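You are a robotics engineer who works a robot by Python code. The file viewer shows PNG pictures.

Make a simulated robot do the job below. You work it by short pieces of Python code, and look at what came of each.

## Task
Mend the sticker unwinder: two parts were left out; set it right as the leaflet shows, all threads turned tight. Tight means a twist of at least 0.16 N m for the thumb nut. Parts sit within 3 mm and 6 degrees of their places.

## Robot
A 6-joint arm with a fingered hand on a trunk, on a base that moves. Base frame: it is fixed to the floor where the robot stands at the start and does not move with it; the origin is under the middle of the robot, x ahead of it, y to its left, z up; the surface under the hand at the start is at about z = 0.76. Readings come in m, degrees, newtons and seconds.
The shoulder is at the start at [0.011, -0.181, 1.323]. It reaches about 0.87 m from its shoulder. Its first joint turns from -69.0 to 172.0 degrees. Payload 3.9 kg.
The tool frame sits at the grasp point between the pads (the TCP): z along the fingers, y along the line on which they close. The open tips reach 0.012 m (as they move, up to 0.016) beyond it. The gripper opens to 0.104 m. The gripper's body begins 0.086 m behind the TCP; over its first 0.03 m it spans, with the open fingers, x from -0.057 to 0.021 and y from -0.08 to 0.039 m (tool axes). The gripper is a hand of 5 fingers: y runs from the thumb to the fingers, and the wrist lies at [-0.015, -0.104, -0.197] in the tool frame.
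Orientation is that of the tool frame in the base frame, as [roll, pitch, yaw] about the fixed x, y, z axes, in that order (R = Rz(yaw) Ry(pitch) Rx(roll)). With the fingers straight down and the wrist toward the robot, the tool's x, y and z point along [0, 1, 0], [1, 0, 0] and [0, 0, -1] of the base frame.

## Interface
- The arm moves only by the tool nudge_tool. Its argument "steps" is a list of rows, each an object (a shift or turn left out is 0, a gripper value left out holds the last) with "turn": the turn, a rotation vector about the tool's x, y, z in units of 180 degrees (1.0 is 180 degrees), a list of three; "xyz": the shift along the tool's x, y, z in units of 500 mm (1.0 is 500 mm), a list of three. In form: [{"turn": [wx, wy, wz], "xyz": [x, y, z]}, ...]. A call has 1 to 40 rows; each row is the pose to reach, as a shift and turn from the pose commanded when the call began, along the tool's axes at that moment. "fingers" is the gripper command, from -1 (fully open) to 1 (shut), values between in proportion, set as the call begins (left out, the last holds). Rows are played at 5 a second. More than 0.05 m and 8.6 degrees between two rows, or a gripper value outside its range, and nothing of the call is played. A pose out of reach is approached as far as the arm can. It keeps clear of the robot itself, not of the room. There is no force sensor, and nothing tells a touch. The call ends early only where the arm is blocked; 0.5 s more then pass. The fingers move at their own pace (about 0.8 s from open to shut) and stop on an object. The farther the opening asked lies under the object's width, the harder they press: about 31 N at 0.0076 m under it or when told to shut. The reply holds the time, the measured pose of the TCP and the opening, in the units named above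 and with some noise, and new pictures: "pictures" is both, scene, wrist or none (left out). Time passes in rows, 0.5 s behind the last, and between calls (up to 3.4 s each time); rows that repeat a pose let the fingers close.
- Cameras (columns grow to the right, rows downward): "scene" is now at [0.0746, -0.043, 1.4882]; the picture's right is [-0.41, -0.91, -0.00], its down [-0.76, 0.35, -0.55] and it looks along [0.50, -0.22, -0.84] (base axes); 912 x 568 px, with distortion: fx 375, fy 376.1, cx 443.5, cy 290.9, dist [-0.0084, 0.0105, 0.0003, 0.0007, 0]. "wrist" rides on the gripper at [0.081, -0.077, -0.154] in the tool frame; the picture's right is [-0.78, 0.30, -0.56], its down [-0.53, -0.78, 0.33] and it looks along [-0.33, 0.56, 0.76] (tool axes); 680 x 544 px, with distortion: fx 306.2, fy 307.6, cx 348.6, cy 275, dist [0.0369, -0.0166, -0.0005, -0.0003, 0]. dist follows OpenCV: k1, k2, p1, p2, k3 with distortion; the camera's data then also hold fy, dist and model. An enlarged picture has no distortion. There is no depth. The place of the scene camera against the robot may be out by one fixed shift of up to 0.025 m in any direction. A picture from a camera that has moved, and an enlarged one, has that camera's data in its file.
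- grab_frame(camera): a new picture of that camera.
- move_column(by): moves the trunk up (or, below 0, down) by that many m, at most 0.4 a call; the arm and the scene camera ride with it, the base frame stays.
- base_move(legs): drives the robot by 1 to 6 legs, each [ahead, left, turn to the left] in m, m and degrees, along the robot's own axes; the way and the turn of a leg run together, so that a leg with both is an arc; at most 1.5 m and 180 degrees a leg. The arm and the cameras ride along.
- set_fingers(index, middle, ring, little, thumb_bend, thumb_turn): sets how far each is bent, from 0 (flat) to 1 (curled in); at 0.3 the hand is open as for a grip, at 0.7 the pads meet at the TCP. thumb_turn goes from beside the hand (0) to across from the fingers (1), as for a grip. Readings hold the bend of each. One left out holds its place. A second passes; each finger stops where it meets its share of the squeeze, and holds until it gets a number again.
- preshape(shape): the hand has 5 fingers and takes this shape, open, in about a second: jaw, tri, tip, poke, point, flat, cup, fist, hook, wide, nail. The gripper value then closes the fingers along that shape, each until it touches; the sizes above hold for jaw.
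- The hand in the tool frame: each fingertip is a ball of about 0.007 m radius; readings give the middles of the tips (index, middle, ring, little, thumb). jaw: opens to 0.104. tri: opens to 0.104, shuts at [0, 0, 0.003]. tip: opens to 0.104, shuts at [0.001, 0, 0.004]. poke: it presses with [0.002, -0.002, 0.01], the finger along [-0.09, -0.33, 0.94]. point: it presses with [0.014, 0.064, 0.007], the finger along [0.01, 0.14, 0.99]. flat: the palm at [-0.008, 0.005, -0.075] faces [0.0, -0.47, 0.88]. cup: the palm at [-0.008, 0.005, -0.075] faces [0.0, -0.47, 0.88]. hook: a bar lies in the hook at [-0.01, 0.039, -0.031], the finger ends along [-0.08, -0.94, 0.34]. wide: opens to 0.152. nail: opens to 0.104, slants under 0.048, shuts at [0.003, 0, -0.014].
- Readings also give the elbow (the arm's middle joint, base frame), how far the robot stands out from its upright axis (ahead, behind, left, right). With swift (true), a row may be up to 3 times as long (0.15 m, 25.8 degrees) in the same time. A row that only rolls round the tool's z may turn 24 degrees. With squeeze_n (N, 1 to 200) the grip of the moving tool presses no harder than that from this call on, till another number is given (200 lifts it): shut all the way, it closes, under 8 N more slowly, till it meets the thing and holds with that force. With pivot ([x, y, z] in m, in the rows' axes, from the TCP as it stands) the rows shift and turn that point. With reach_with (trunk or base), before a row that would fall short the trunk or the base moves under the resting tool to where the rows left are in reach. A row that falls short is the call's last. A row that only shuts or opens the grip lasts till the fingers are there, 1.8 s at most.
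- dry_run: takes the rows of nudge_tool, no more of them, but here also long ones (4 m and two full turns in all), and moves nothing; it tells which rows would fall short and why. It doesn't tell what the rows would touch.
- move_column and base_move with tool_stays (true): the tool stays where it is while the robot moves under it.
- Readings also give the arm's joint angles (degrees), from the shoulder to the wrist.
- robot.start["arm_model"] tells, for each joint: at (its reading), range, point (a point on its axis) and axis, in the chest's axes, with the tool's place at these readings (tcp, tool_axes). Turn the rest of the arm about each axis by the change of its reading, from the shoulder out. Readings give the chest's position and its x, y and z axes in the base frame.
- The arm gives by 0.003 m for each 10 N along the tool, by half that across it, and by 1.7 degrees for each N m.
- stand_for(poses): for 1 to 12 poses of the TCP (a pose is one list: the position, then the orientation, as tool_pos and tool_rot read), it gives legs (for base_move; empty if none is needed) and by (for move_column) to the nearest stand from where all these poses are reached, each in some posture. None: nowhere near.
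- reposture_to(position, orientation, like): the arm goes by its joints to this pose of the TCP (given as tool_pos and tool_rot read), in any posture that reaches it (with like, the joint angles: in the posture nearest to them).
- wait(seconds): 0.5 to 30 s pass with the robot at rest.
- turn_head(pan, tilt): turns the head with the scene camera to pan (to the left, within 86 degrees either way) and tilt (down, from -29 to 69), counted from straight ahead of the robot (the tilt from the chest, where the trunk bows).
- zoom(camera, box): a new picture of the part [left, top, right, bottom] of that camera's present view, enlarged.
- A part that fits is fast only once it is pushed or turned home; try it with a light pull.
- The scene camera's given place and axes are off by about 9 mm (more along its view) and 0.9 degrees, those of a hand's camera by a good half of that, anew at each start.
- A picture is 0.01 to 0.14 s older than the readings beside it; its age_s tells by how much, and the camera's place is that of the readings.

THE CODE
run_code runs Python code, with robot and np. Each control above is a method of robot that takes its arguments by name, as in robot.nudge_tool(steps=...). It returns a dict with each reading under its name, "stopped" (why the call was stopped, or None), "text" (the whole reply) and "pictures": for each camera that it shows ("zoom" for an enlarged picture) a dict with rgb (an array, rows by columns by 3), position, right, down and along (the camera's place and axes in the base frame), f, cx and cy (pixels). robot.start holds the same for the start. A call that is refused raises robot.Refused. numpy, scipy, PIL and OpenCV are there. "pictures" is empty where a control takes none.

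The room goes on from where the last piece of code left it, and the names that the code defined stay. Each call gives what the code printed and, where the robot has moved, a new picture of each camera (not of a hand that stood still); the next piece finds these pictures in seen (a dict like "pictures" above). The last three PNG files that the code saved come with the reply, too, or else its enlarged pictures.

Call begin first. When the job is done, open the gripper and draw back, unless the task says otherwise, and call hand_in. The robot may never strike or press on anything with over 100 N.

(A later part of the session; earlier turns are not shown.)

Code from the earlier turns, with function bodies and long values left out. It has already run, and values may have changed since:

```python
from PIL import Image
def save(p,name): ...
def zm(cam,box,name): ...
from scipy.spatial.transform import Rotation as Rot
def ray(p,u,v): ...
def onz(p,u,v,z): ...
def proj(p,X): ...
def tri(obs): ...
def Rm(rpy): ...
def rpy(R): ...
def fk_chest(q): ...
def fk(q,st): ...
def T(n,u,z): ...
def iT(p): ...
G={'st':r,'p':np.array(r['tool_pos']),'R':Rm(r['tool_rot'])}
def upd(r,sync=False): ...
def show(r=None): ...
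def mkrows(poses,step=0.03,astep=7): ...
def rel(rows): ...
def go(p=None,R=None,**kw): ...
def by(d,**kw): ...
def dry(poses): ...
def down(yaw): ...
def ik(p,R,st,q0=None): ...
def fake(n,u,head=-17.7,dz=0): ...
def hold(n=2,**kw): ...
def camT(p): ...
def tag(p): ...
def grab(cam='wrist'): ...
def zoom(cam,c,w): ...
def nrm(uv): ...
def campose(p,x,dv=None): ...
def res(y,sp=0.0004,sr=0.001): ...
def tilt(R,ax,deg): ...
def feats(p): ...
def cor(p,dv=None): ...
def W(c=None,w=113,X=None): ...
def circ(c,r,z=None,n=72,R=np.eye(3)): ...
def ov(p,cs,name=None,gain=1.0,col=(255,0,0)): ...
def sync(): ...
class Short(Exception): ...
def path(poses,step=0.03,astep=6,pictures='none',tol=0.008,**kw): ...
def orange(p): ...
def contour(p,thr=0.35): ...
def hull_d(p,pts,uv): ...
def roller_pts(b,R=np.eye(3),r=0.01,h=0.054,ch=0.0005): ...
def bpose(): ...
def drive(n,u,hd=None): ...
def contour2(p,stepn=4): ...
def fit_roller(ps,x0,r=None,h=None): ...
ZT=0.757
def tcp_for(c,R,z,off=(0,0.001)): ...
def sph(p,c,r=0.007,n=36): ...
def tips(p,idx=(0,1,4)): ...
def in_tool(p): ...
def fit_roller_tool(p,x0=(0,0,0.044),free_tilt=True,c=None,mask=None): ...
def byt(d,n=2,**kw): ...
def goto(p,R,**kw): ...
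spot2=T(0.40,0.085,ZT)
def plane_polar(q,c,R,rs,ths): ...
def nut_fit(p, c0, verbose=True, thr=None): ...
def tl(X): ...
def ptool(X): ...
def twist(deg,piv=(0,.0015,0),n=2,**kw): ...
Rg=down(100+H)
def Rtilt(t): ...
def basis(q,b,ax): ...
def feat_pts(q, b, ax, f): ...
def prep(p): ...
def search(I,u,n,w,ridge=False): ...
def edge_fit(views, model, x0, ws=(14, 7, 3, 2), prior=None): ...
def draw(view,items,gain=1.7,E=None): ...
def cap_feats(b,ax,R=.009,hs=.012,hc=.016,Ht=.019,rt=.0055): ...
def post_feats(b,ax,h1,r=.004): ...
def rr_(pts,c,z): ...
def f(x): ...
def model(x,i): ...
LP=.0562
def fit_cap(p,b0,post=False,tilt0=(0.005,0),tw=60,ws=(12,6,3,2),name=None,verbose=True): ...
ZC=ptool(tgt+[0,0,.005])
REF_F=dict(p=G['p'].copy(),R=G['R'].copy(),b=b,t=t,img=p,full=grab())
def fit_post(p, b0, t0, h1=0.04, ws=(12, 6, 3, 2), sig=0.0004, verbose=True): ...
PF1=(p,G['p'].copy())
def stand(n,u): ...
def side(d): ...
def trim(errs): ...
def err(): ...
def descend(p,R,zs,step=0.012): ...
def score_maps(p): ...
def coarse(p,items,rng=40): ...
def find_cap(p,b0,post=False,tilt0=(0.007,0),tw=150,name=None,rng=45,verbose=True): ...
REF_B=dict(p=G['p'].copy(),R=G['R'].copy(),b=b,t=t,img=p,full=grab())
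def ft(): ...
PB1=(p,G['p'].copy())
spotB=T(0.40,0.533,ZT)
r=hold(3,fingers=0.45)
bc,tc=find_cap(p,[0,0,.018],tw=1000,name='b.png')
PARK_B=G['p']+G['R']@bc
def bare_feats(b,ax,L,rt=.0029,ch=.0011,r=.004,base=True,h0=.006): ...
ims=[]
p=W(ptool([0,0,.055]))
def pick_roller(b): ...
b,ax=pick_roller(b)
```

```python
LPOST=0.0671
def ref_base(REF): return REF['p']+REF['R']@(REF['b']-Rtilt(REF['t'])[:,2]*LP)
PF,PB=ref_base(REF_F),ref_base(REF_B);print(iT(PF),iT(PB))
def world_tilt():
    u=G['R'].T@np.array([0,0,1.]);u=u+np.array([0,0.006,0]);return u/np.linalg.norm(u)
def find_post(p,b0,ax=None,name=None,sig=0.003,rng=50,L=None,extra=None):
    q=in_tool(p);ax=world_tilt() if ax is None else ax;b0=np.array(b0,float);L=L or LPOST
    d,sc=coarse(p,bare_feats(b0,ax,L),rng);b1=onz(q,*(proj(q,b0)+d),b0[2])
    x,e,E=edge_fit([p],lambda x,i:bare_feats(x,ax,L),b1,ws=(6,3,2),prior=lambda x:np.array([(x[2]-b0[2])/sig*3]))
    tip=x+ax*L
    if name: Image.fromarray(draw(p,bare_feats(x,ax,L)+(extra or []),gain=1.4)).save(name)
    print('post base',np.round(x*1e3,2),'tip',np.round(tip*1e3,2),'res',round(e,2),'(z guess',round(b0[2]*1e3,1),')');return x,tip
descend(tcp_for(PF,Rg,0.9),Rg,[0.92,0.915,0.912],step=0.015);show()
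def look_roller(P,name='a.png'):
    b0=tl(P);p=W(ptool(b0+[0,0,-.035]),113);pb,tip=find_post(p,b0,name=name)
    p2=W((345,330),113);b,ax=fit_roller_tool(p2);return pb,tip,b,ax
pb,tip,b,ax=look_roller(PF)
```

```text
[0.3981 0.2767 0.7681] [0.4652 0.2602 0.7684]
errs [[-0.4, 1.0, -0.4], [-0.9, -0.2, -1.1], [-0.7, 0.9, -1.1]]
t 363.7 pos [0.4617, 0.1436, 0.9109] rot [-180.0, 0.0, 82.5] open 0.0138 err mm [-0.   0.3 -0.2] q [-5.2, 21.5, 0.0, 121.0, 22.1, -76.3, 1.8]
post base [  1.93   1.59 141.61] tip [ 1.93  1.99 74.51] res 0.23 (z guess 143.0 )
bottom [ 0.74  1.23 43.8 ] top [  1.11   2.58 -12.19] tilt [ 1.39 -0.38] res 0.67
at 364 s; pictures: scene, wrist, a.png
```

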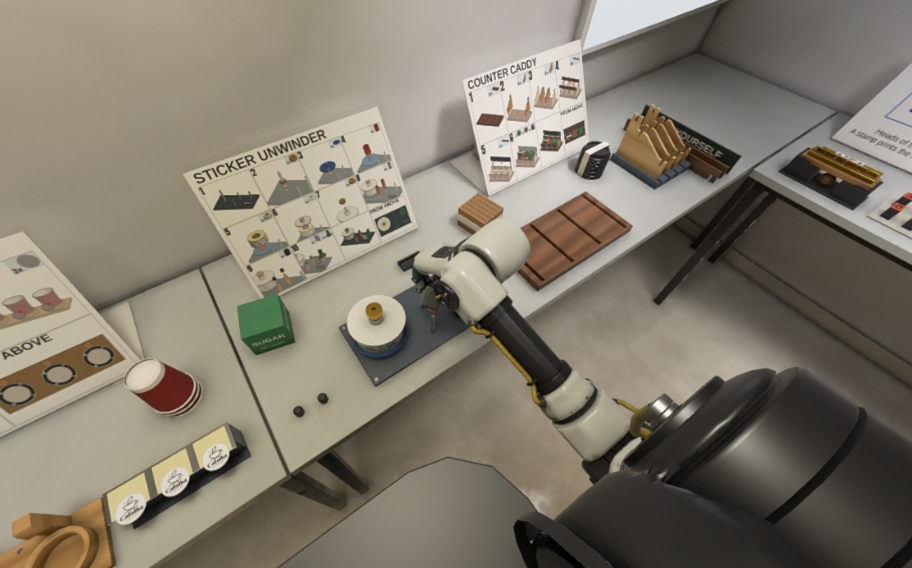

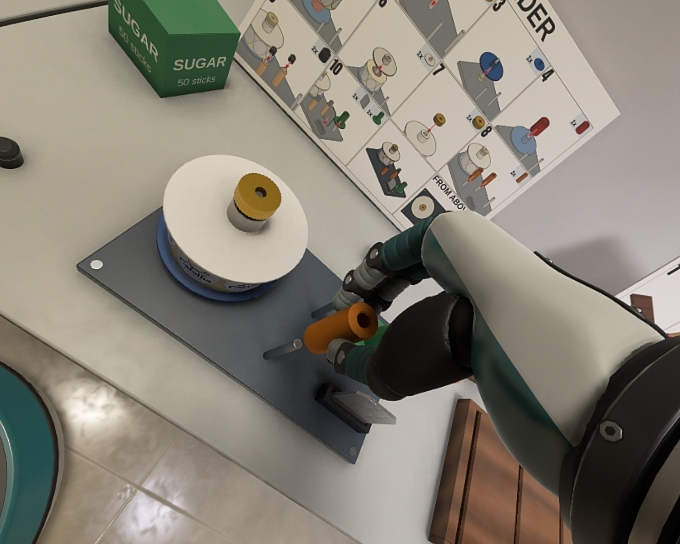

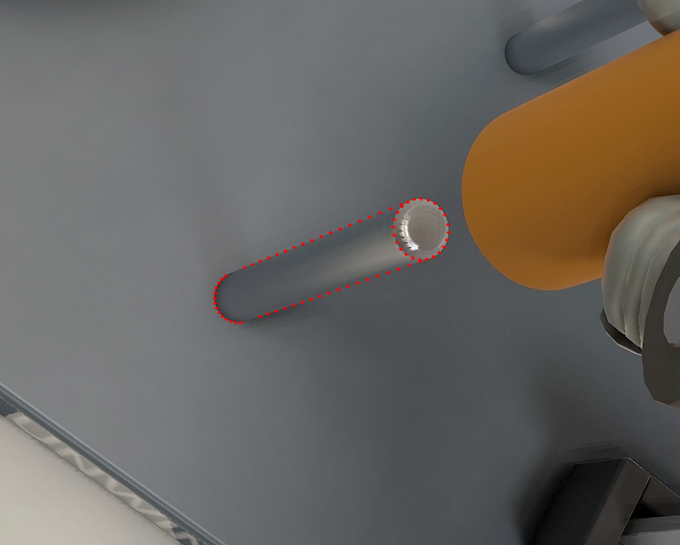

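```python
def align(b,ax,tip,axp,dz=0,gain=1.0,rot=True):
    # turn the part's axis onto the post's about its bottom, shift its bottom onto the post's axis, then go down by dz
    rv=np.cross(ax,axp) if rot else np.zeros(3);dR=Rot.from_rotvec(rv).as_matrix()
    on=tip+axp*((b[2]-tip[2])/axp[2]);d=(on-b)*gain
    pw=G['p']+G['R']@(b+d);R=G['R']@dR
    return pw-R@b-np.array([0,0,dz]),R
def stub_feats(b,ax,h1): return post_feats(b,ax,h1)
def find_stub(p,b0,h1,name=None,rng=30,ax=None):
    # only the foot of the post is seen: its height is taken from the guess
    q=in_tool(p);ax=world_tilt() if ax is None else ax;b0=np.array(b0,float)
    d,sc=coarse(p,post_feats(b0,ax,h1),rng);b1=onz(q,*(proj(q,b0)+d),b0[2])
    x,e,E=edge_fit([p],lambda x,i:post_feats(x,ax,h1),b1,ws=(5,3,2),prior=lambda x:np.array([(x[2]-b0[2])/1e-5]))
    if name: Image.fromarray(draw(p,post_feats(x,ax,h1),gain=1.4)).save(name)
    tip=x+ax*LPOST;print('post base',np.round(x*1e3,2),'tip',np.round(tip*1e3,2),'res',round(e,2));return x,tip
bb=np.array([0.0011,0.0009,0.0431]);tip=np.array([.0017,.0022,.0752]);pb=tip-world_tilt()*LPOST
PFw=G['p']+G['R']@pb
pt,Rt=align(bb,ax,tip,world_tilt());goto(pt,Rt)
go(G['p']-[0,0,0.028],step=0.007);hold(2);show()
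p=W(ptool([0,0,.06]),125);pb,tip=find_stub(p,tl(PFw),0.035,name='a.png')
p2=W((345,330),113);b,ax=fit_roller_tool(p2);save(p2,'b.png');print(world_tilt(),ax)
```

```text
t 366.4 pos [0.4621, 0.1421, 0.883] rot [178.9, -0.5, 82.5] open 0.0141 err mm [-0.4 -1.4 -0.1] q [-6.9, 20.0, 0.0, 117.2, 21.4, -70.3, -0.4]
post base [  0.57  -0.93 114.27] tip [ 1.02  0.69 47.2 ] res 0.24
bottom [ 0.4   1.44 44.19] top [  0.28   2.27 -11.81] tilt [0.85 0.13] res 0.58
[ 0.0066  0.0242 -0.9997] [-0.0023  0.0148 -0.9999]
at 366 s; pictures: scene, wrist, a.png, b.png
```

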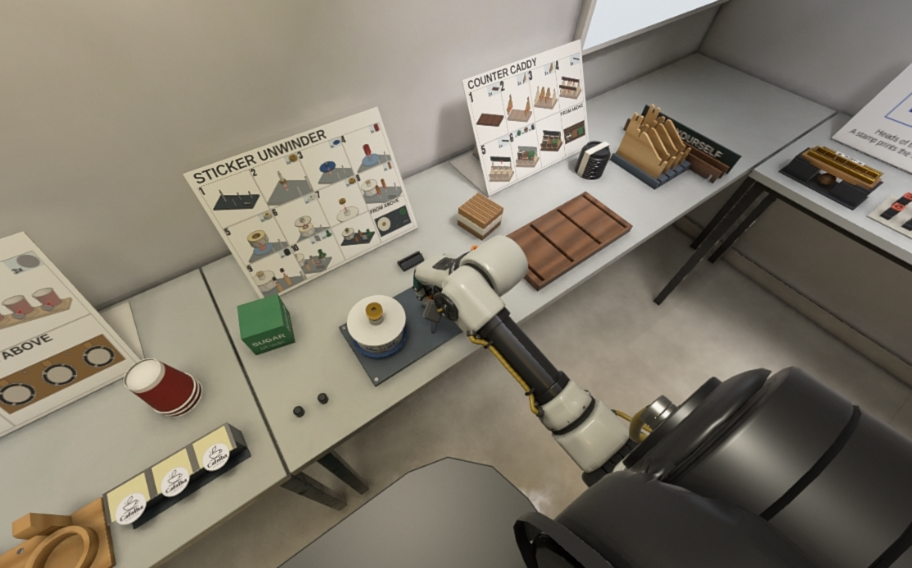

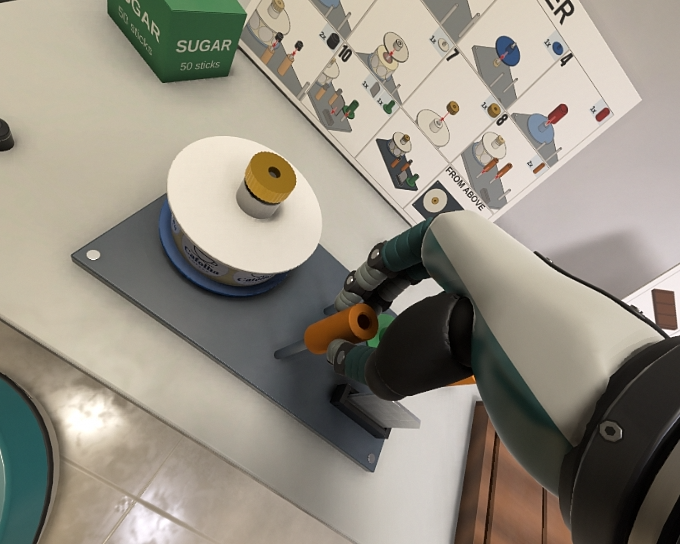

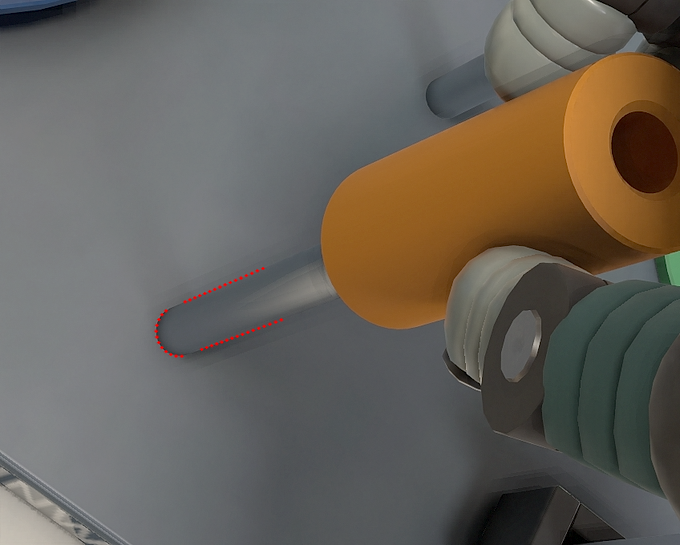

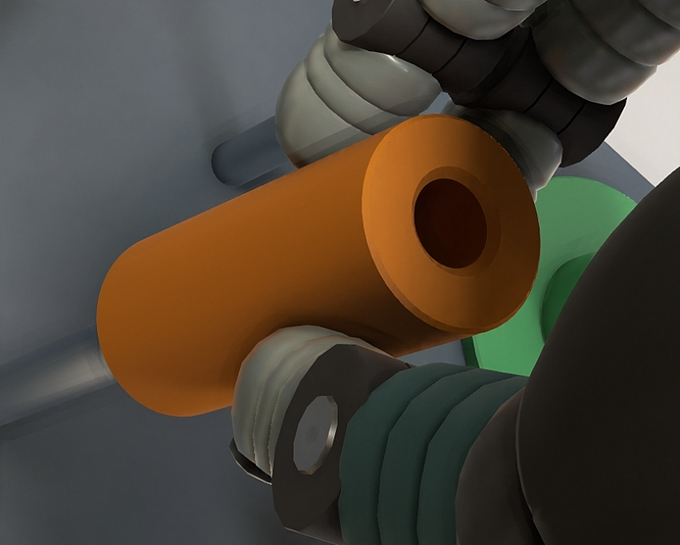

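```python
def roller_step(dz,Pw,step=0.002,name='a.png'):
    go(G['p']-[0,0,dz],step=step);hold(1)
    p2=W((335,335),125);print('z',round(G['p'][2],4),'err',np.round(err()*1e3,1),G['st']['opening'],end=' ');b,ax=fit_roller_tool(p2);save(p2,name);return b,ax
for i in range(4):
    b,ax=roller_step(0.004,PFw)
    if b[2]<0.0415 or err()[2]>0.0025: print('resist');break
```

```text
z 0.8791 err [-0.4 -0.1  0.2] 0.0141 bottom [ 1.32  0.86 44.29] top [ -0.41   2.74 -11.65] tilt [1.92 1.77] res 0.65
z 0.8751 err [ 0.9 -0.7  0.2] 0.0153 bottom [ 1.74  0.57 43.4 ] top [ -0.38   2.23 -12.53] tilt [1.7  2.17] res 0.61
z 0.8711 err [-0.2  0.3 -1.6] 0.015 bottom [ 1.32  0.82 43.77] top [  0.37   2.49 -12.2 ] tilt [1.71 0.98] res 0.64
z 0.8671 err [-1.2  0.2 -0.3] 0.015 bottom [ 1.43  0.72 43.49] top [  0.56   2.34 -12.48] tilt [1.66 0.89] res 0.64
at 370 s; pictures: scene, wrist, a.png
```

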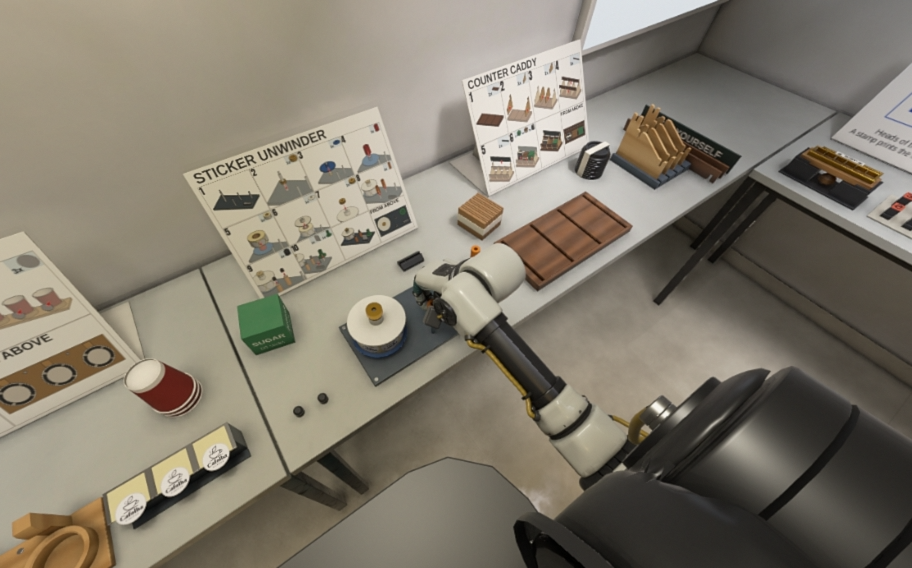

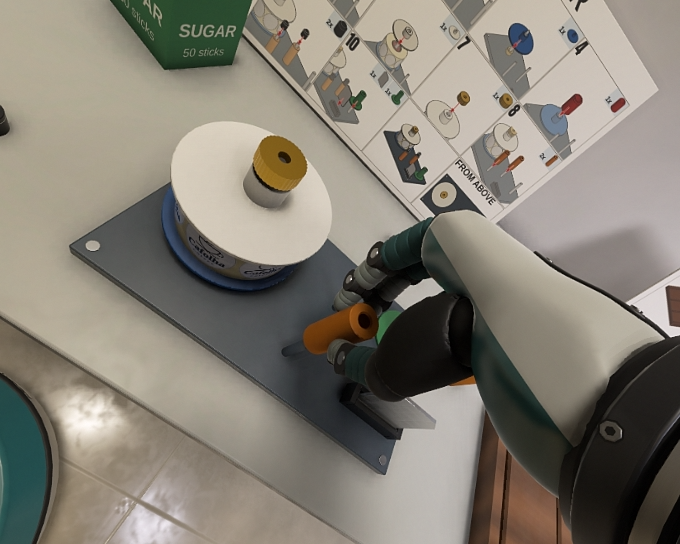

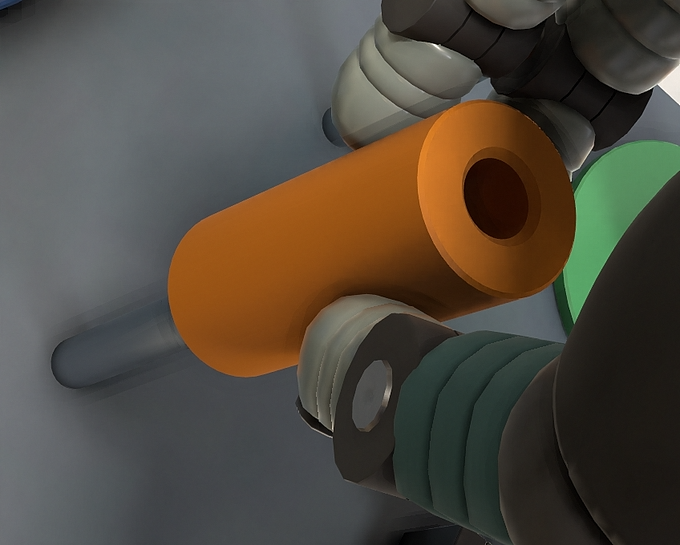

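```python
for dz in [0.01,0.012,0.012,0.01,0.006,0.003,0.002]:
    b,ax=roller_step(dz,PFw,step=0.003)
    if b[2]<0.0415 or err()[2]>0.0025: print('resist');break
show()
```

```text
z 0.8571 err [ 0.1 -0.9 -0.9] 0.0149 bottom [ 2.46  0.54 43.25] top [  0.51   2.3  -12.69] tilt [1.8  1.99] res 0.82
z 0.8451 err [-0.8  0.8  1.3] 0.0149 bottom [ 1.85  1.01 43.48] top [  0.96   2.09 -12.51] tilt [1.11 0.91] res 0.61
z 0.8331 err [-0.9 -0.6 -0. ] 0.015 bottom [ 0.75  1.34 43.82] top [  1.28   2.4  -12.17] tilt [ 1.09 -0.54] res 0.67
z 0.8231 err [-0.1  0.9 -0.5] 0.015 bottom [ 0.56  1.48 44.2 ] top [  1.05   2.67 -11.79] tilt [ 1.21 -0.5 ] res 0.81
z 0.8171 err [-0.9 -1.4 -0.5] 0.016 bottom [ 0.8   0.85 43.94] top [  0.81   2.57 -12.03] tilt [ 1.77 -0.01] res 0.84
z 0.8141 err [ 0.  -1.  -1.4] 0.0165 bottom [ 1.79  0.58 44.05] top [  1.56   2.66 -11.91] tilt [2.13 0.24] res 1.13
z 0.8121 err [-0.6 -1.7 -0.2] 0.0162 bottom [ 1.21  0.62 43.88] top [  1.49   2.33 -12.1 ] tilt [ 1.74 -0.28] res 1.07
t 379.3 pos [0.4619, 0.1418, 0.8119] rot [178.8, -0.5, 82.5] open 0.0162 err mm [-0.6 -1.7 -0.2] q [-7.7, 15.8, 0.0, 105.8, 20.1, -59.4, -6.4]
at 379 s; pictures: scene, wrist, a.png
```

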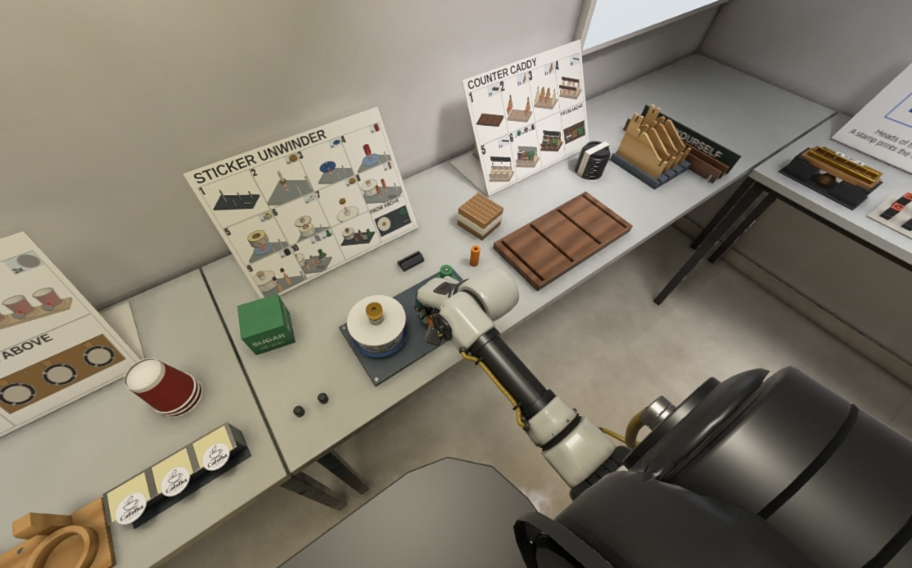

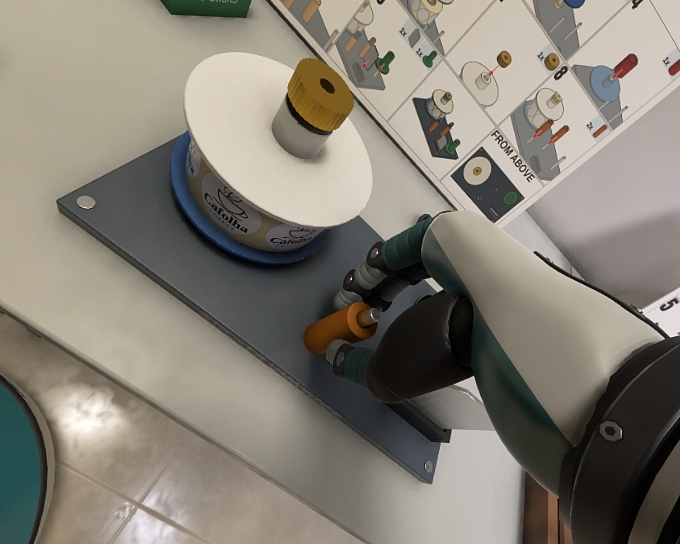

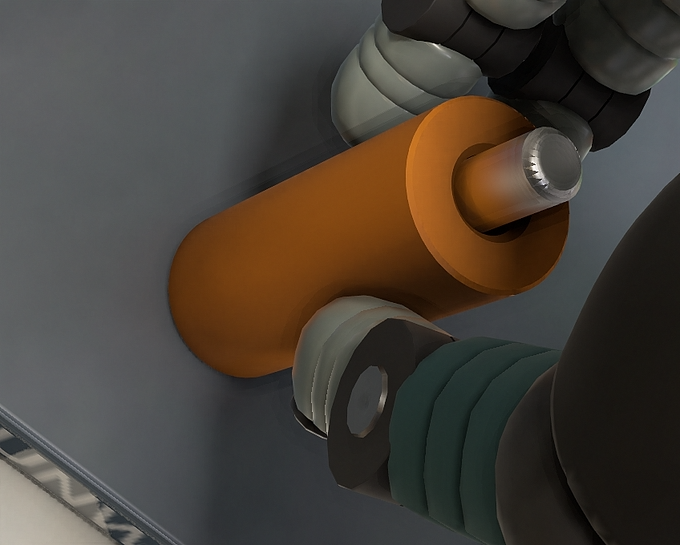

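```python
hold(2,fingers=1,squeeze_n=3);r=hold(3,fingers=0.45);print(r['opening'])
p2=W((345,330),113);b,ax=fit_roller_tool(p2);save(p2,'a.png')
by([0,0,0.05],step=0.008);hold(1,fingers=0.28);goto(np.r_[G['p'][:2],0.90],Rg,step=0.015)
r1=T(0.506,0.084,ZT)
print(dry([(tcp_for(r1,Rg,0.90),Rg),(tcp_for(r1,Rg,0.80),Rg)]))
descend(tcp_for(r1,Rg,0.9),Rg,[0.90,0.88,0.86,0.842],step=0.025);show()
p=W(ptool([0,0,.055]));b,ax=fit_roller_tool(p,(0,0,.083));save(p,'b.png')
```

```text
0.0277
bottom [ 1.54  0.78 43.99] top [  1.49   2.44 -11.98] tilt [1.71 0.06] res 0.61
every row is in reach
fingertips at the last pose, as now bent (base frame): [[0.533, -0.069, 0.795], [0.531, -0.086, 0.795], [0.496, -0.098, 0.855], [0.494, -0.109, 0.861], [0.48, -0.07, 0.796]]
errs [[-0.6, -0.3, -1.8], [-0.4, -1.5, -0.8], [-0.9, 0.3, -1.3], [-0.2, -1.3, 0.1]]
t 393.0 pos [0.5064, -0.0749, 0.8421] rot [-179.9, 0.0, 82.4] open 0.0362 err mm [ 0.3 -0.5  0.8] q [20.9, 34.2, 0.0, 67.0, 47.3, -57.4, -27.0]
bottom [ 1.4   2.94 84.54] top [ 1.52  2.88 28.54] tilt [-0.06 -0.12] res 0.06
at 393 s; pictures: scene, wrist, a.png, b.png
```

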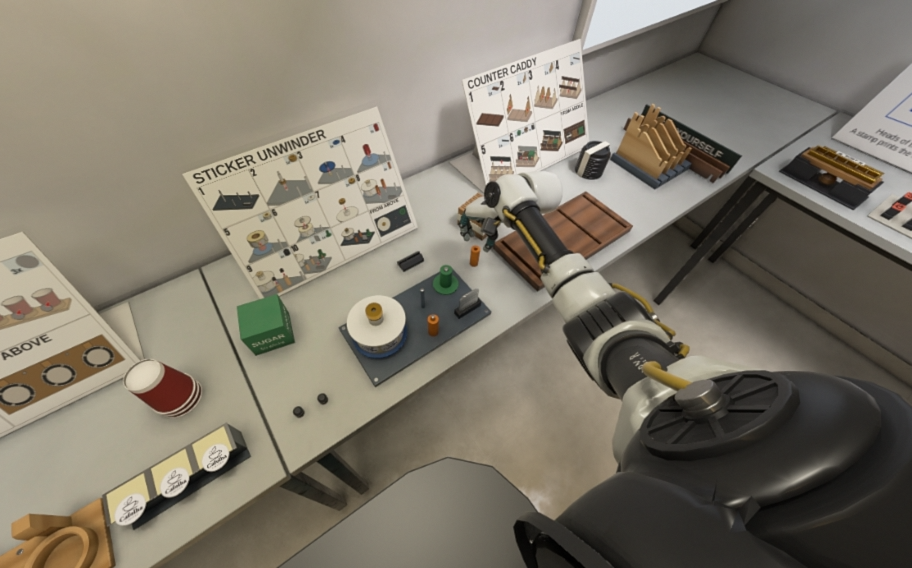

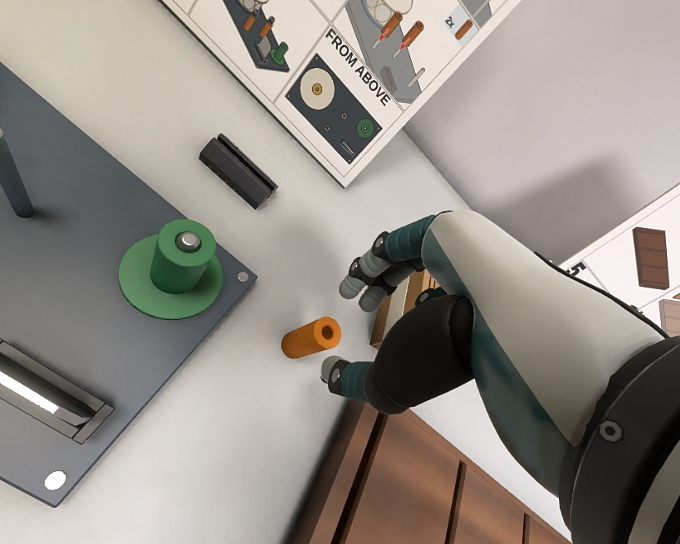

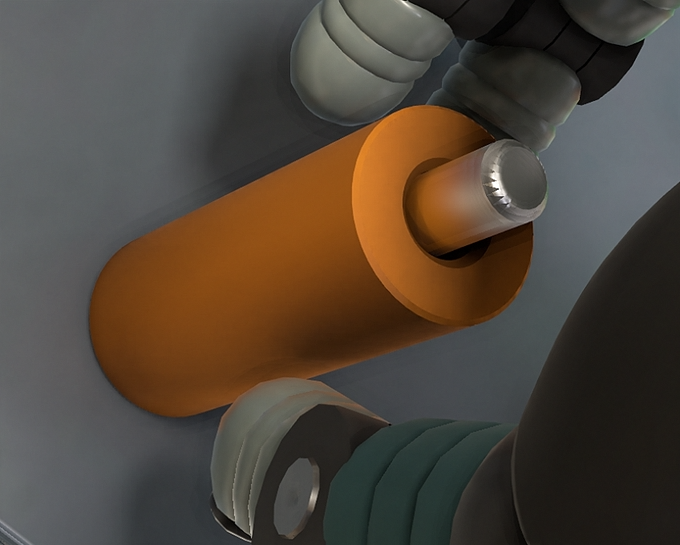

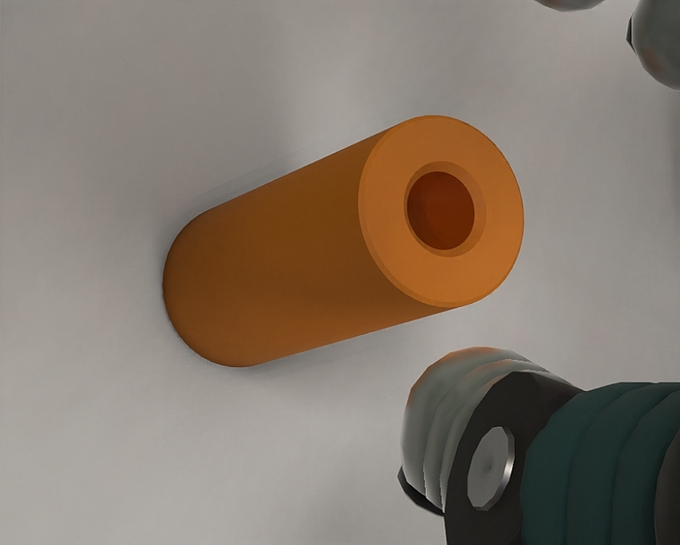

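```python
Wc=cor(grab());print(iT(onz(Wc,371,343,ZT)))
b,ax=pick_roller(b);ZB=b[2]
descend(tcp_for(PB,Rg,0.9),Rg,[0.92,0.915,0.912],step=0.015);show()
pb,tip,b,ax=look_roller(PB,'b.png')
```

```text
[0.5569 0.022  0.757 ]
bottom [ 0.39 -0.1  43.35] top [  0.45  -0.11 -12.65] tilt [-0.01 -0.07] res 0.09
bottom [ 0.2   0.62 43.2 ] top [  0.27   0.62 -12.8 ] tilt [ 0.01 -0.07] res 0.08
0.0164 [  9.7  14.3   4.   -8.   12.7   4.4   0.1 -15.1   1.8]
bottom [ 0.13  0.57 42.81] top [  0.89   2.12 -13.16] tilt [ 1.59 -0.77] res 0.24
bottom [-0.47  0.79 42.82] top [  1.35   1.82 -13.14] tilt [ 1.06 -1.86] res 0.82
0.0158 [  9.7  14.3   4.   -8.   12.7   4.4  -0.7 -16.4   2.9]
errs [[2.1, 0.6, -1.0], [-0.8, 1.5, 0.9], [1.3, 0.1, 0.6]]
t 409.7 pos [0.5225, 0.1067, 0.9126] rot [-180.0, 0.0, 82.4] open 0.0158 err mm [ 0.4 -0.6  0.4] q [7.8, 19.2, 0.0, 107.3, 23.0, -76.9, -3.6]
post base [  1.45  -0.53 143.58] tip [ 1.45 -0.13 76.48] res 0.48 (z guess 143.8 )
bottom [-0.6   0.94 43.03] top [  1.35   1.91 -12.93] tilt [ 1. -2.] res 0.26
at 410 s; pictures: scene, wrist, a.png, b.png
```

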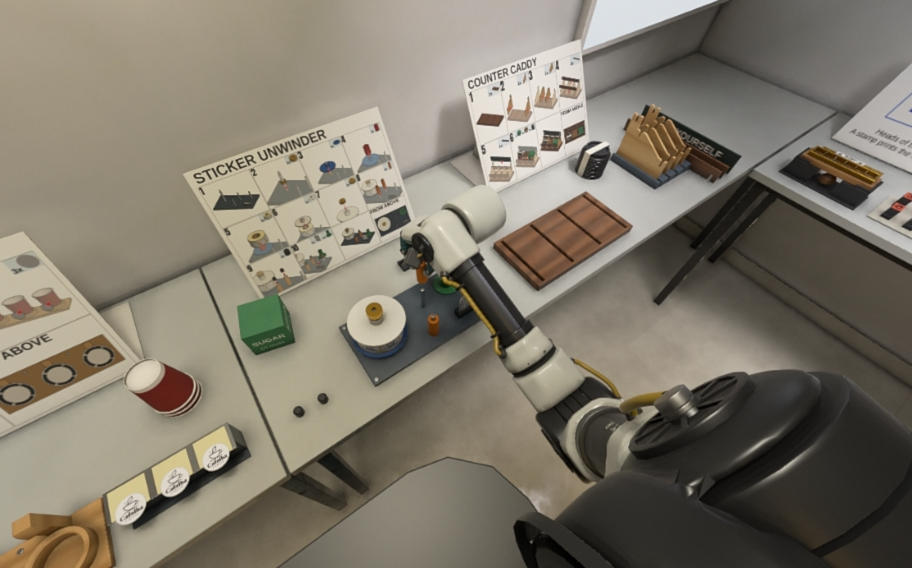

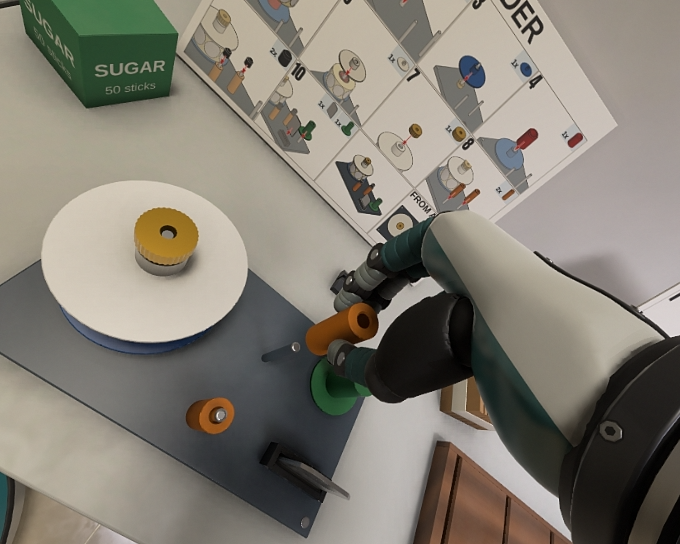

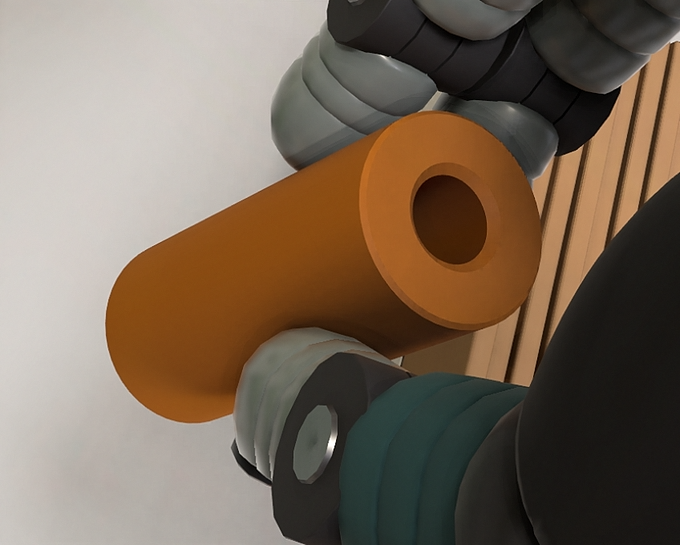

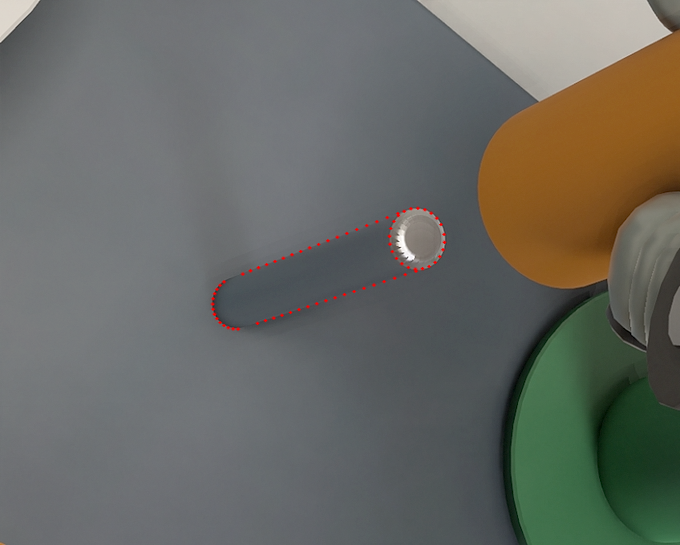

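```python
PBw=G['p']+G['R']@pb
axh=(ax+world_tilt())/2;axh/=np.linalg.norm(axh)
pt,Rt=align(b,axh,tip,world_tilt());goto(pt,Rt)
go(G['p']-[0,0,tip[2]-b[2]-0.004],step=0.007);hold(2);show()
p=W(ptool([0,0,.06]),125);pb,tip=find_stub(p,tl(PBw),0.035,name='a.png')
p2=W((345,330),113);b,ax=fit_roller_tool(p2);print(world_tilt(),ax)
z=zoom('scene',(423,285),60);save(z,'b.png')
```

```text
t 412.5 pos [0.5209, 0.1077, 0.8838] rot [179.7, -1.0, 82.3] open 0.0158 err mm [-0.2 -1.1  1.1] q [6.2, 18.5, 0.0, 103.7, 23.6, -71.9, -5.0]
post base [ -1.98  -0.08 114.11] tip [-0.81  0.71 47.03] res 0.25
bottom [-0.64  0.93 43.06] top [  1.33   1.94 -12.89] tilt [ 1.04 -2.02] res 0.55
[ 0.0174  0.0117 -0.9998] [ 0.0353  0.0181 -0.9992]
at 413 s; pictures: scene, wrist, a.png, b.png
```

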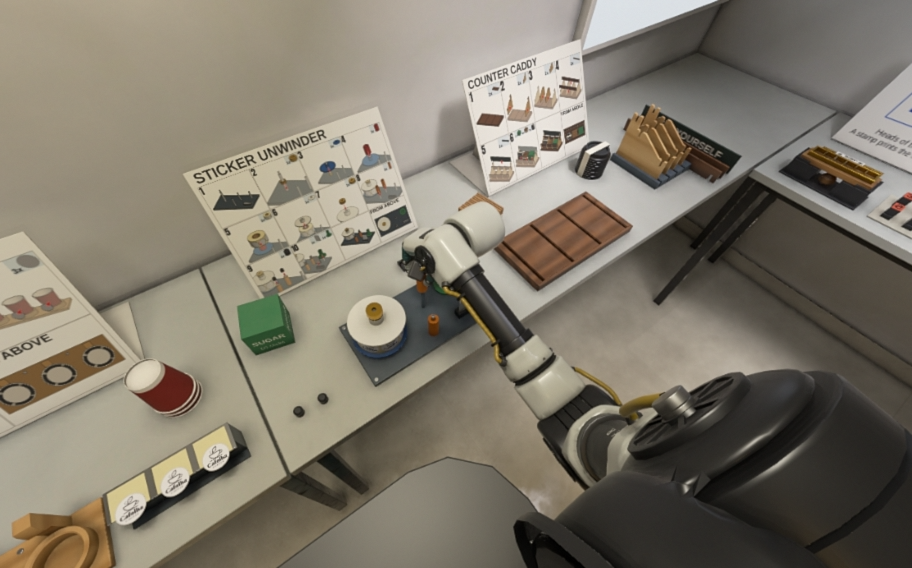

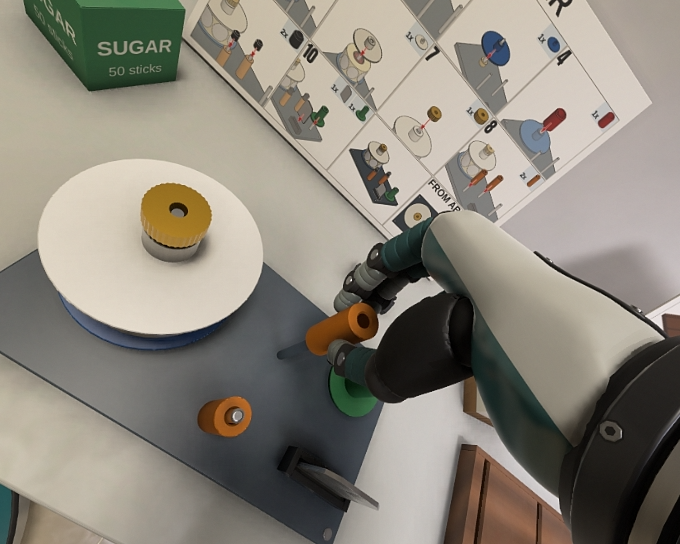

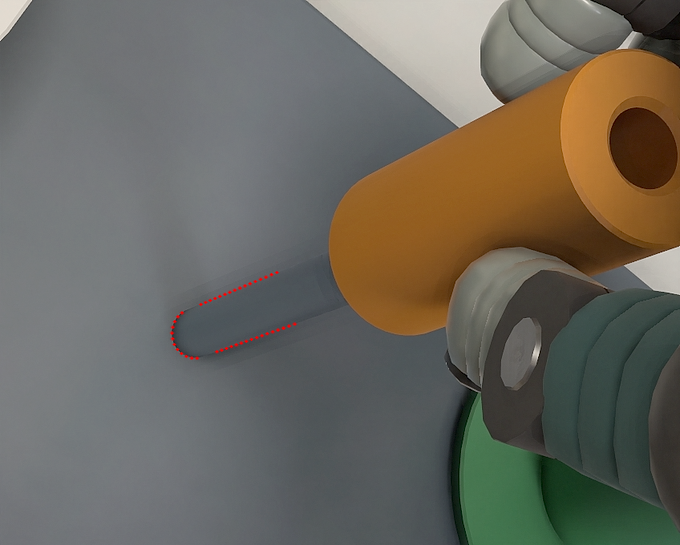

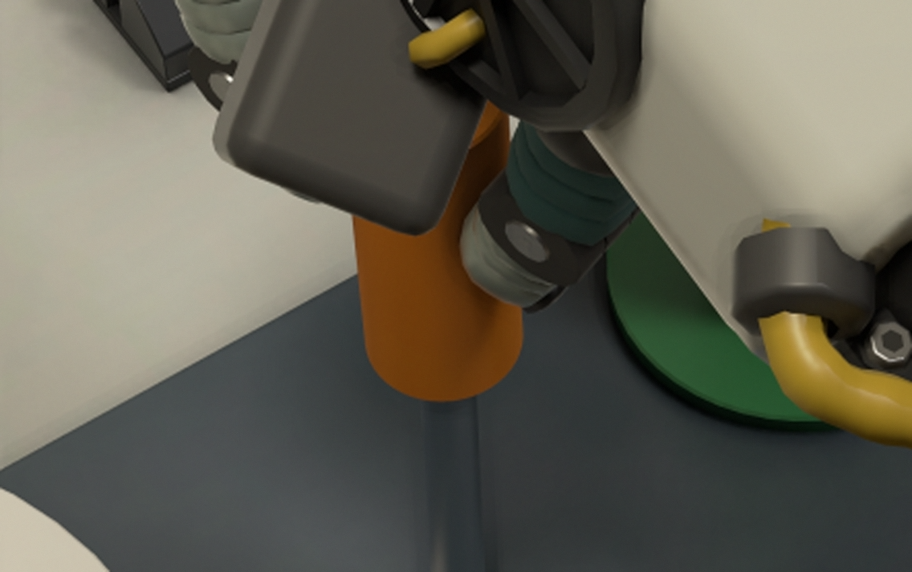

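```python
zend=0.7685+0.0430+0.0005
for dz in [0.004,0.004,0.004,0.006,0.01,0.012,0.012,0.01,0.006,0.003]:
    dz=min(dz,G['p'][2]-zend)
    if dz<=0.0002: break
    b,ax=roller_step(dz,PBw,step=0.003)
    if b[2]<0.0412 or err()[2]>0.003: print('resist');break
show()
```

```text
z 0.8787 err [-0.9 -0.1  1.1] 0.0158 bottom [-0.71  1.   43.23] top [  1.24   2.03 -12.72] tilt [ 1.05 -1.99] res 0.6
z 0.8747 err [ 0.3  0.3 -0.3] 0.0158 bottom [-0.75  0.81 43.28] top [  1.21   2.17 -12.67] tilt [ 1.39 -2.  ] res 0.64
z 0.8707 err [0.5 1.2 0.8] 0.0158 bottom [-0.8   1.05 43.48] top [  1.07   2.22 -12.48] tilt [ 1.2  -1.91] res 0.67
z 0.8647 err [-0.9  0.  -0.2] 0.0158 bottom [-0.8   1.06 43.49] top [  1.06   2.25 -12.46] tilt [ 1.21 -1.9 ] res 0.7
z 0.8547 err [ 0.3 -0.3  0.5] 0.0157 bottom [-1.27  0.67 44.17] top [  0.61   2.35 -11.77] tilt [ 1.72 -1.93] res 0.7
z 0.8427 err [ 0.1  0.3 -0.7] 0.0157 bottom [-0.53  1.23 43.8 ] top [  0.65   1.78 -12.19] tilt [ 0.57 -1.21] res 0.57
z 0.8307 err [-1.2  0.5 -0.4] 0.0156 bottom [-0.78  1.3  43.68] top [  0.67   1.58 -12.3 ] tilt [ 0.28 -1.47] res 0.83
z 0.8207 err [-0.3 -0.5 -0. ] 0.0156 bottom [-0.56  1.26 43.6 ] top [  0.73   1.49 -12.38] tilt [ 0.23 -1.33] res 0.99
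z 0.8147 err [-0.6  0.7  0.8] 0.0156 bottom [-0.26  0.77 44.33] top [  0.19   1.91 -11.66] tilt [ 1.17 -0.46] res 1.14
z 0.812 err [-0.7 -2.3  0.6] 0.0156 bottom [-0.52  0.86 43.37] top [  0.78   1.51 -12.61] tilt [ 0.66 -1.32] res 1.1
t 425.0 pos [0.5204, 0.1065, 0.8126] rot [179.7, -1.0, 82.3] open 0.0156 err mm [-0.7 -2.3  0.6] q [5.2, 15.2, 0.0, 92.5, 22.5, -60.8, -10.3]
at 425 s; pictures: scene, wrist, a.png
```

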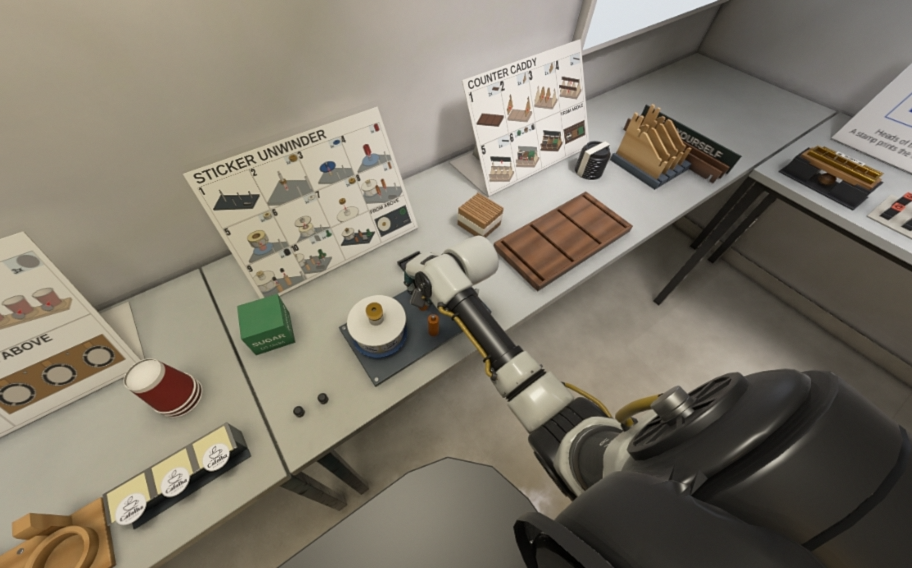

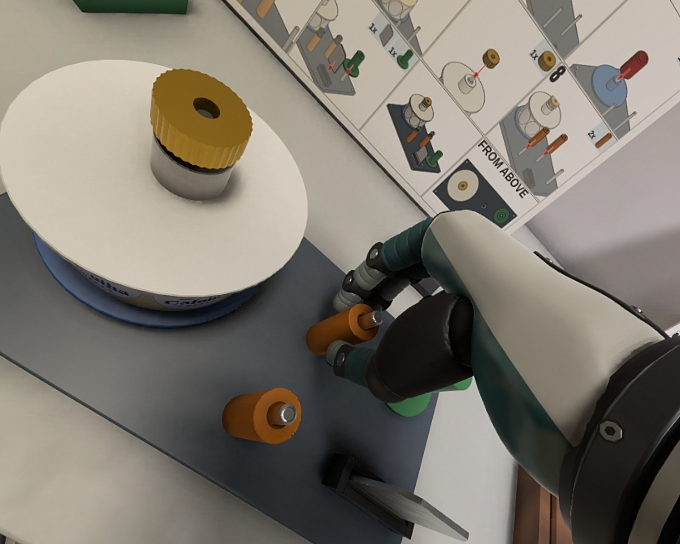

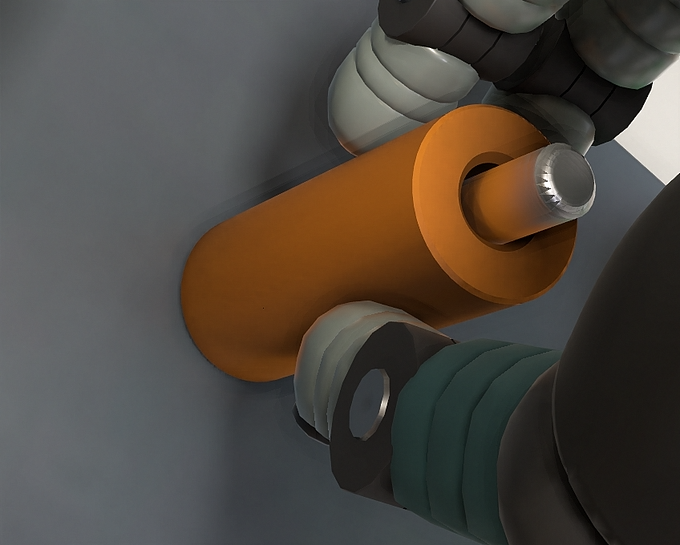

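```python
hold(2,fingers=1,squeeze_n=3);r=hold(3,fingers=0.45);print(r['opening'])
by([0,0,0.05],step=0.008);hold(1,fingers=0.3);goto(np.r_[G['p'][:2],0.90],Rg,step=0.015)
p=W(X=PB+[0,0,.04],w=113);save(p,'a.png');ROLB=(p,G['p'].copy())
goto(T(0.41,0.27,0.94),Rg,step=0.02)
stand(-0.02,0.83);print(iT(G['p']))
descend(tcp_for(PARK_B,Rg,0.9),Rg,[0.90,0.85,0.82,0.80],step=0.02);show()
c0=tl(np.r_[PARK_B[:2],ZT]);p=W(ptool(c0+[0,0,-.005]));b,t=find_cap(p,c0,tw=1000,name='b.png',rng=70);print(c0)
```

```text
0.0292
None [-0.0196  0.8338  0.2   ]
[0.4039 0.5413 0.9407]
errs [[1.5, 0.9, 0.4], [0.6, 2.6, 0.6], [1.6, 0.6, 1.3], [2.3, 1.5, -0.7]]
t 441.6 pos [0.544, 0.3908, 0.7993] rot [-179.9, -0.1, 82.3] open 0.0365 err mm [ 0.8 -0.1 -1.1] q [-5.4, 16.4, 0.0, 101.4, 21.0, -58.6, -7.7]
cap bottom [-1.14 -1.44 43.92] tilt [ 0.4 -0. ] res 0.48
[-0.0017 -0.0002  0.0434]
at 442 s; pictures: scene, wrist, a.png, b.png
```

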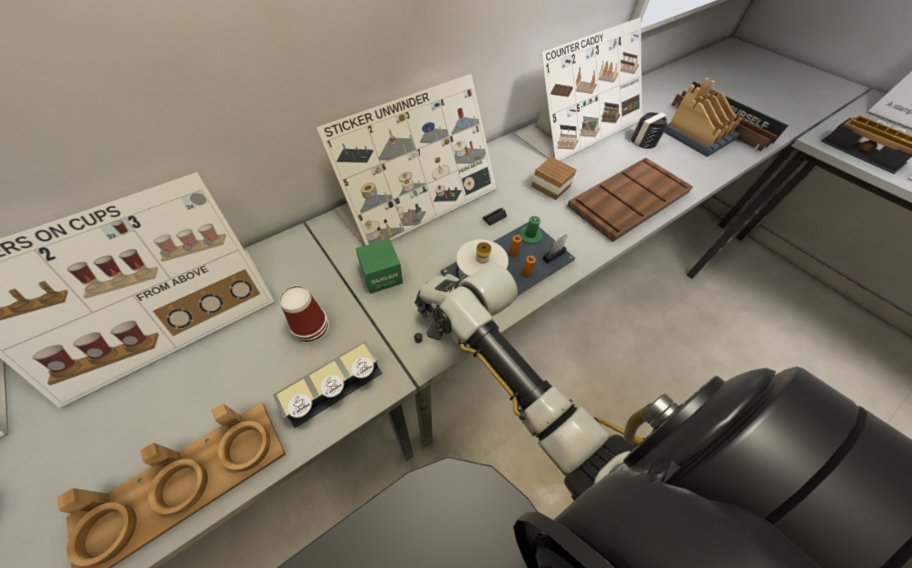

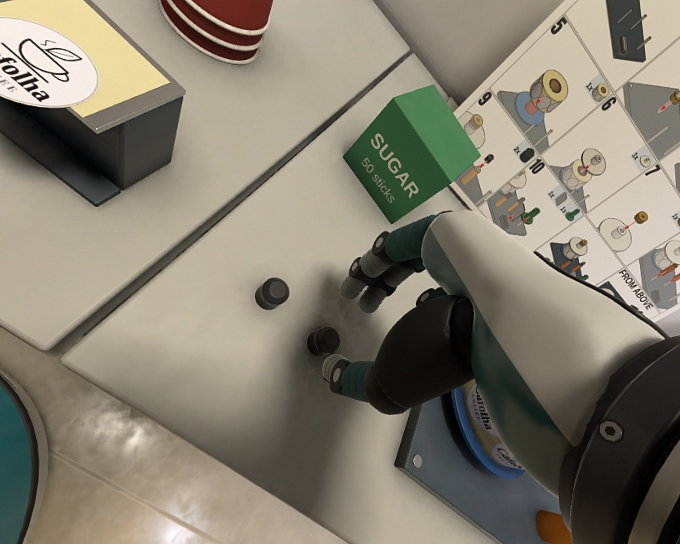

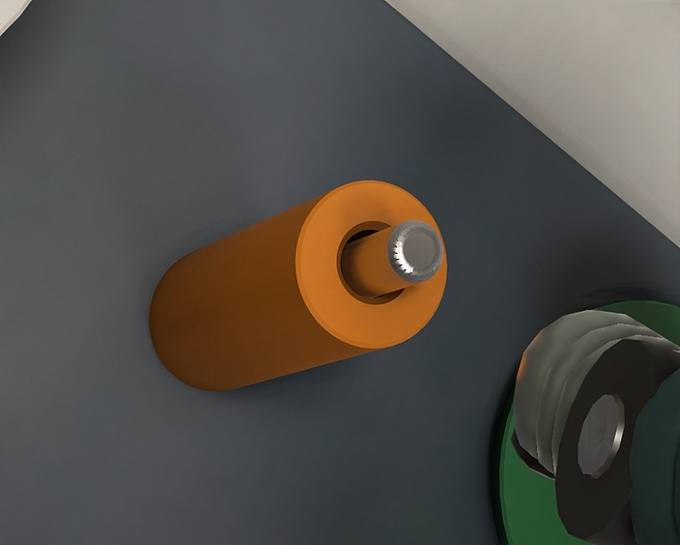

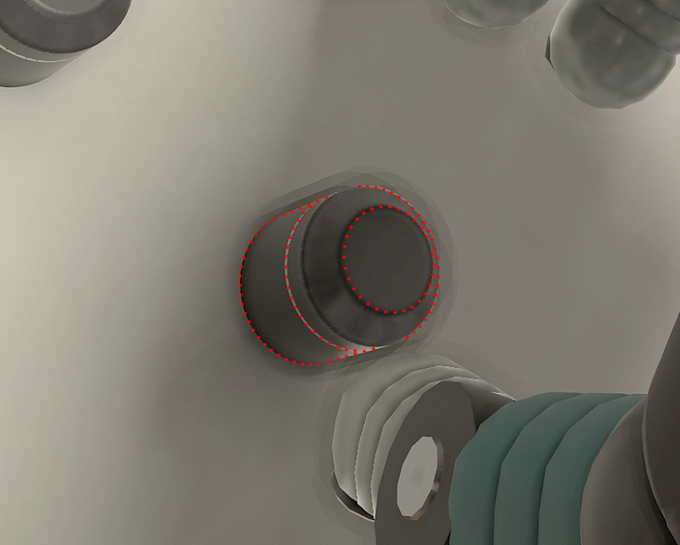

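```python
def pick_cap(b):
    tgt=np.array([-0.0002,0.0006,0.0150])
    byt([b[0]-tgt[0],b[1]-tgt[1],0]);go(G['p']+G['R']@np.array([0,0,b[2]-tgt[2]-0.003]),step=0.008);hold(2,fingers=0.48)
    p=W(ZC);b,t=find_cap(p,tgt+[0,0,.003],tw=1000);byt((b-tgt)*[.7,.7,1]);hold(1)
    for i in range(3):
        p=W(ZC);b,t=find_cap(p,tgt,tw=1000);print(np.round(err()*1e3,1),G['p'][2])
        if np.linalg.norm((b-tgt)*[1,1,.4])<0.0006 or i==2: break
        byt((b-tgt)*[.7,.7,.3]);hold(1)
    assert np.linalg.norm((b-tgt)*[1,1,.5])<0.002
    zb=b[2]
    hold(1,fingers=1,squeeze_n=6);r=hold(3);print(r['opening'],ft())
    p=W(ZC);b,t=find_cap(p,b,tw=60)
    by([0,0,0.016],step=0.004);go(np.r_[G['p'][:2],0.86],step=0.015);hold(2);p=W(ZC);b,t=find_cap(p,b,tw=60,name='a.png');print(G['st']['opening'],ft())
    return b,t,zb
bc,tc,ZCB=pick_cap(b)
```

```text
cap bottom [ 0.87  1.81 18.25] tilt [0.4 0. ] res 0.55
cap bottom [-0.15  1.21 16.62] tilt [ 0.41 -0.  ] res 0.56
[-0.9 -1.7  2. ] 0.7712286164676626
cap bottom [-0.89  0.91 16.98] tilt [0.4 0. ] res 0.58
[-0.5 -1.6  0.3] 0.7707420123901519
cap bottom [-0.95  0.43 16.73] tilt [0.4 0. ] res 0.57
[-0.2 -1.3  0.5] 0.7701475365825867
0.0101 [  8.6  10.2   4.8  -8.2   9.9   3.2  -0.3 -14.6   3. ]
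cap bottom [-1.65  2.09 16.88] tilt [ 0.39 -1.35] res 0.88
cap bottom [-0.96  1.06 14.94] tilt [ 2.34 -0.45] res 0.59
0.0099 [  8.6  10.2   4.8  -8.9  10.2   4.2  -0.2 -13.6   2.1]
at 453 s; pictures: scene, wrist, a.png
```

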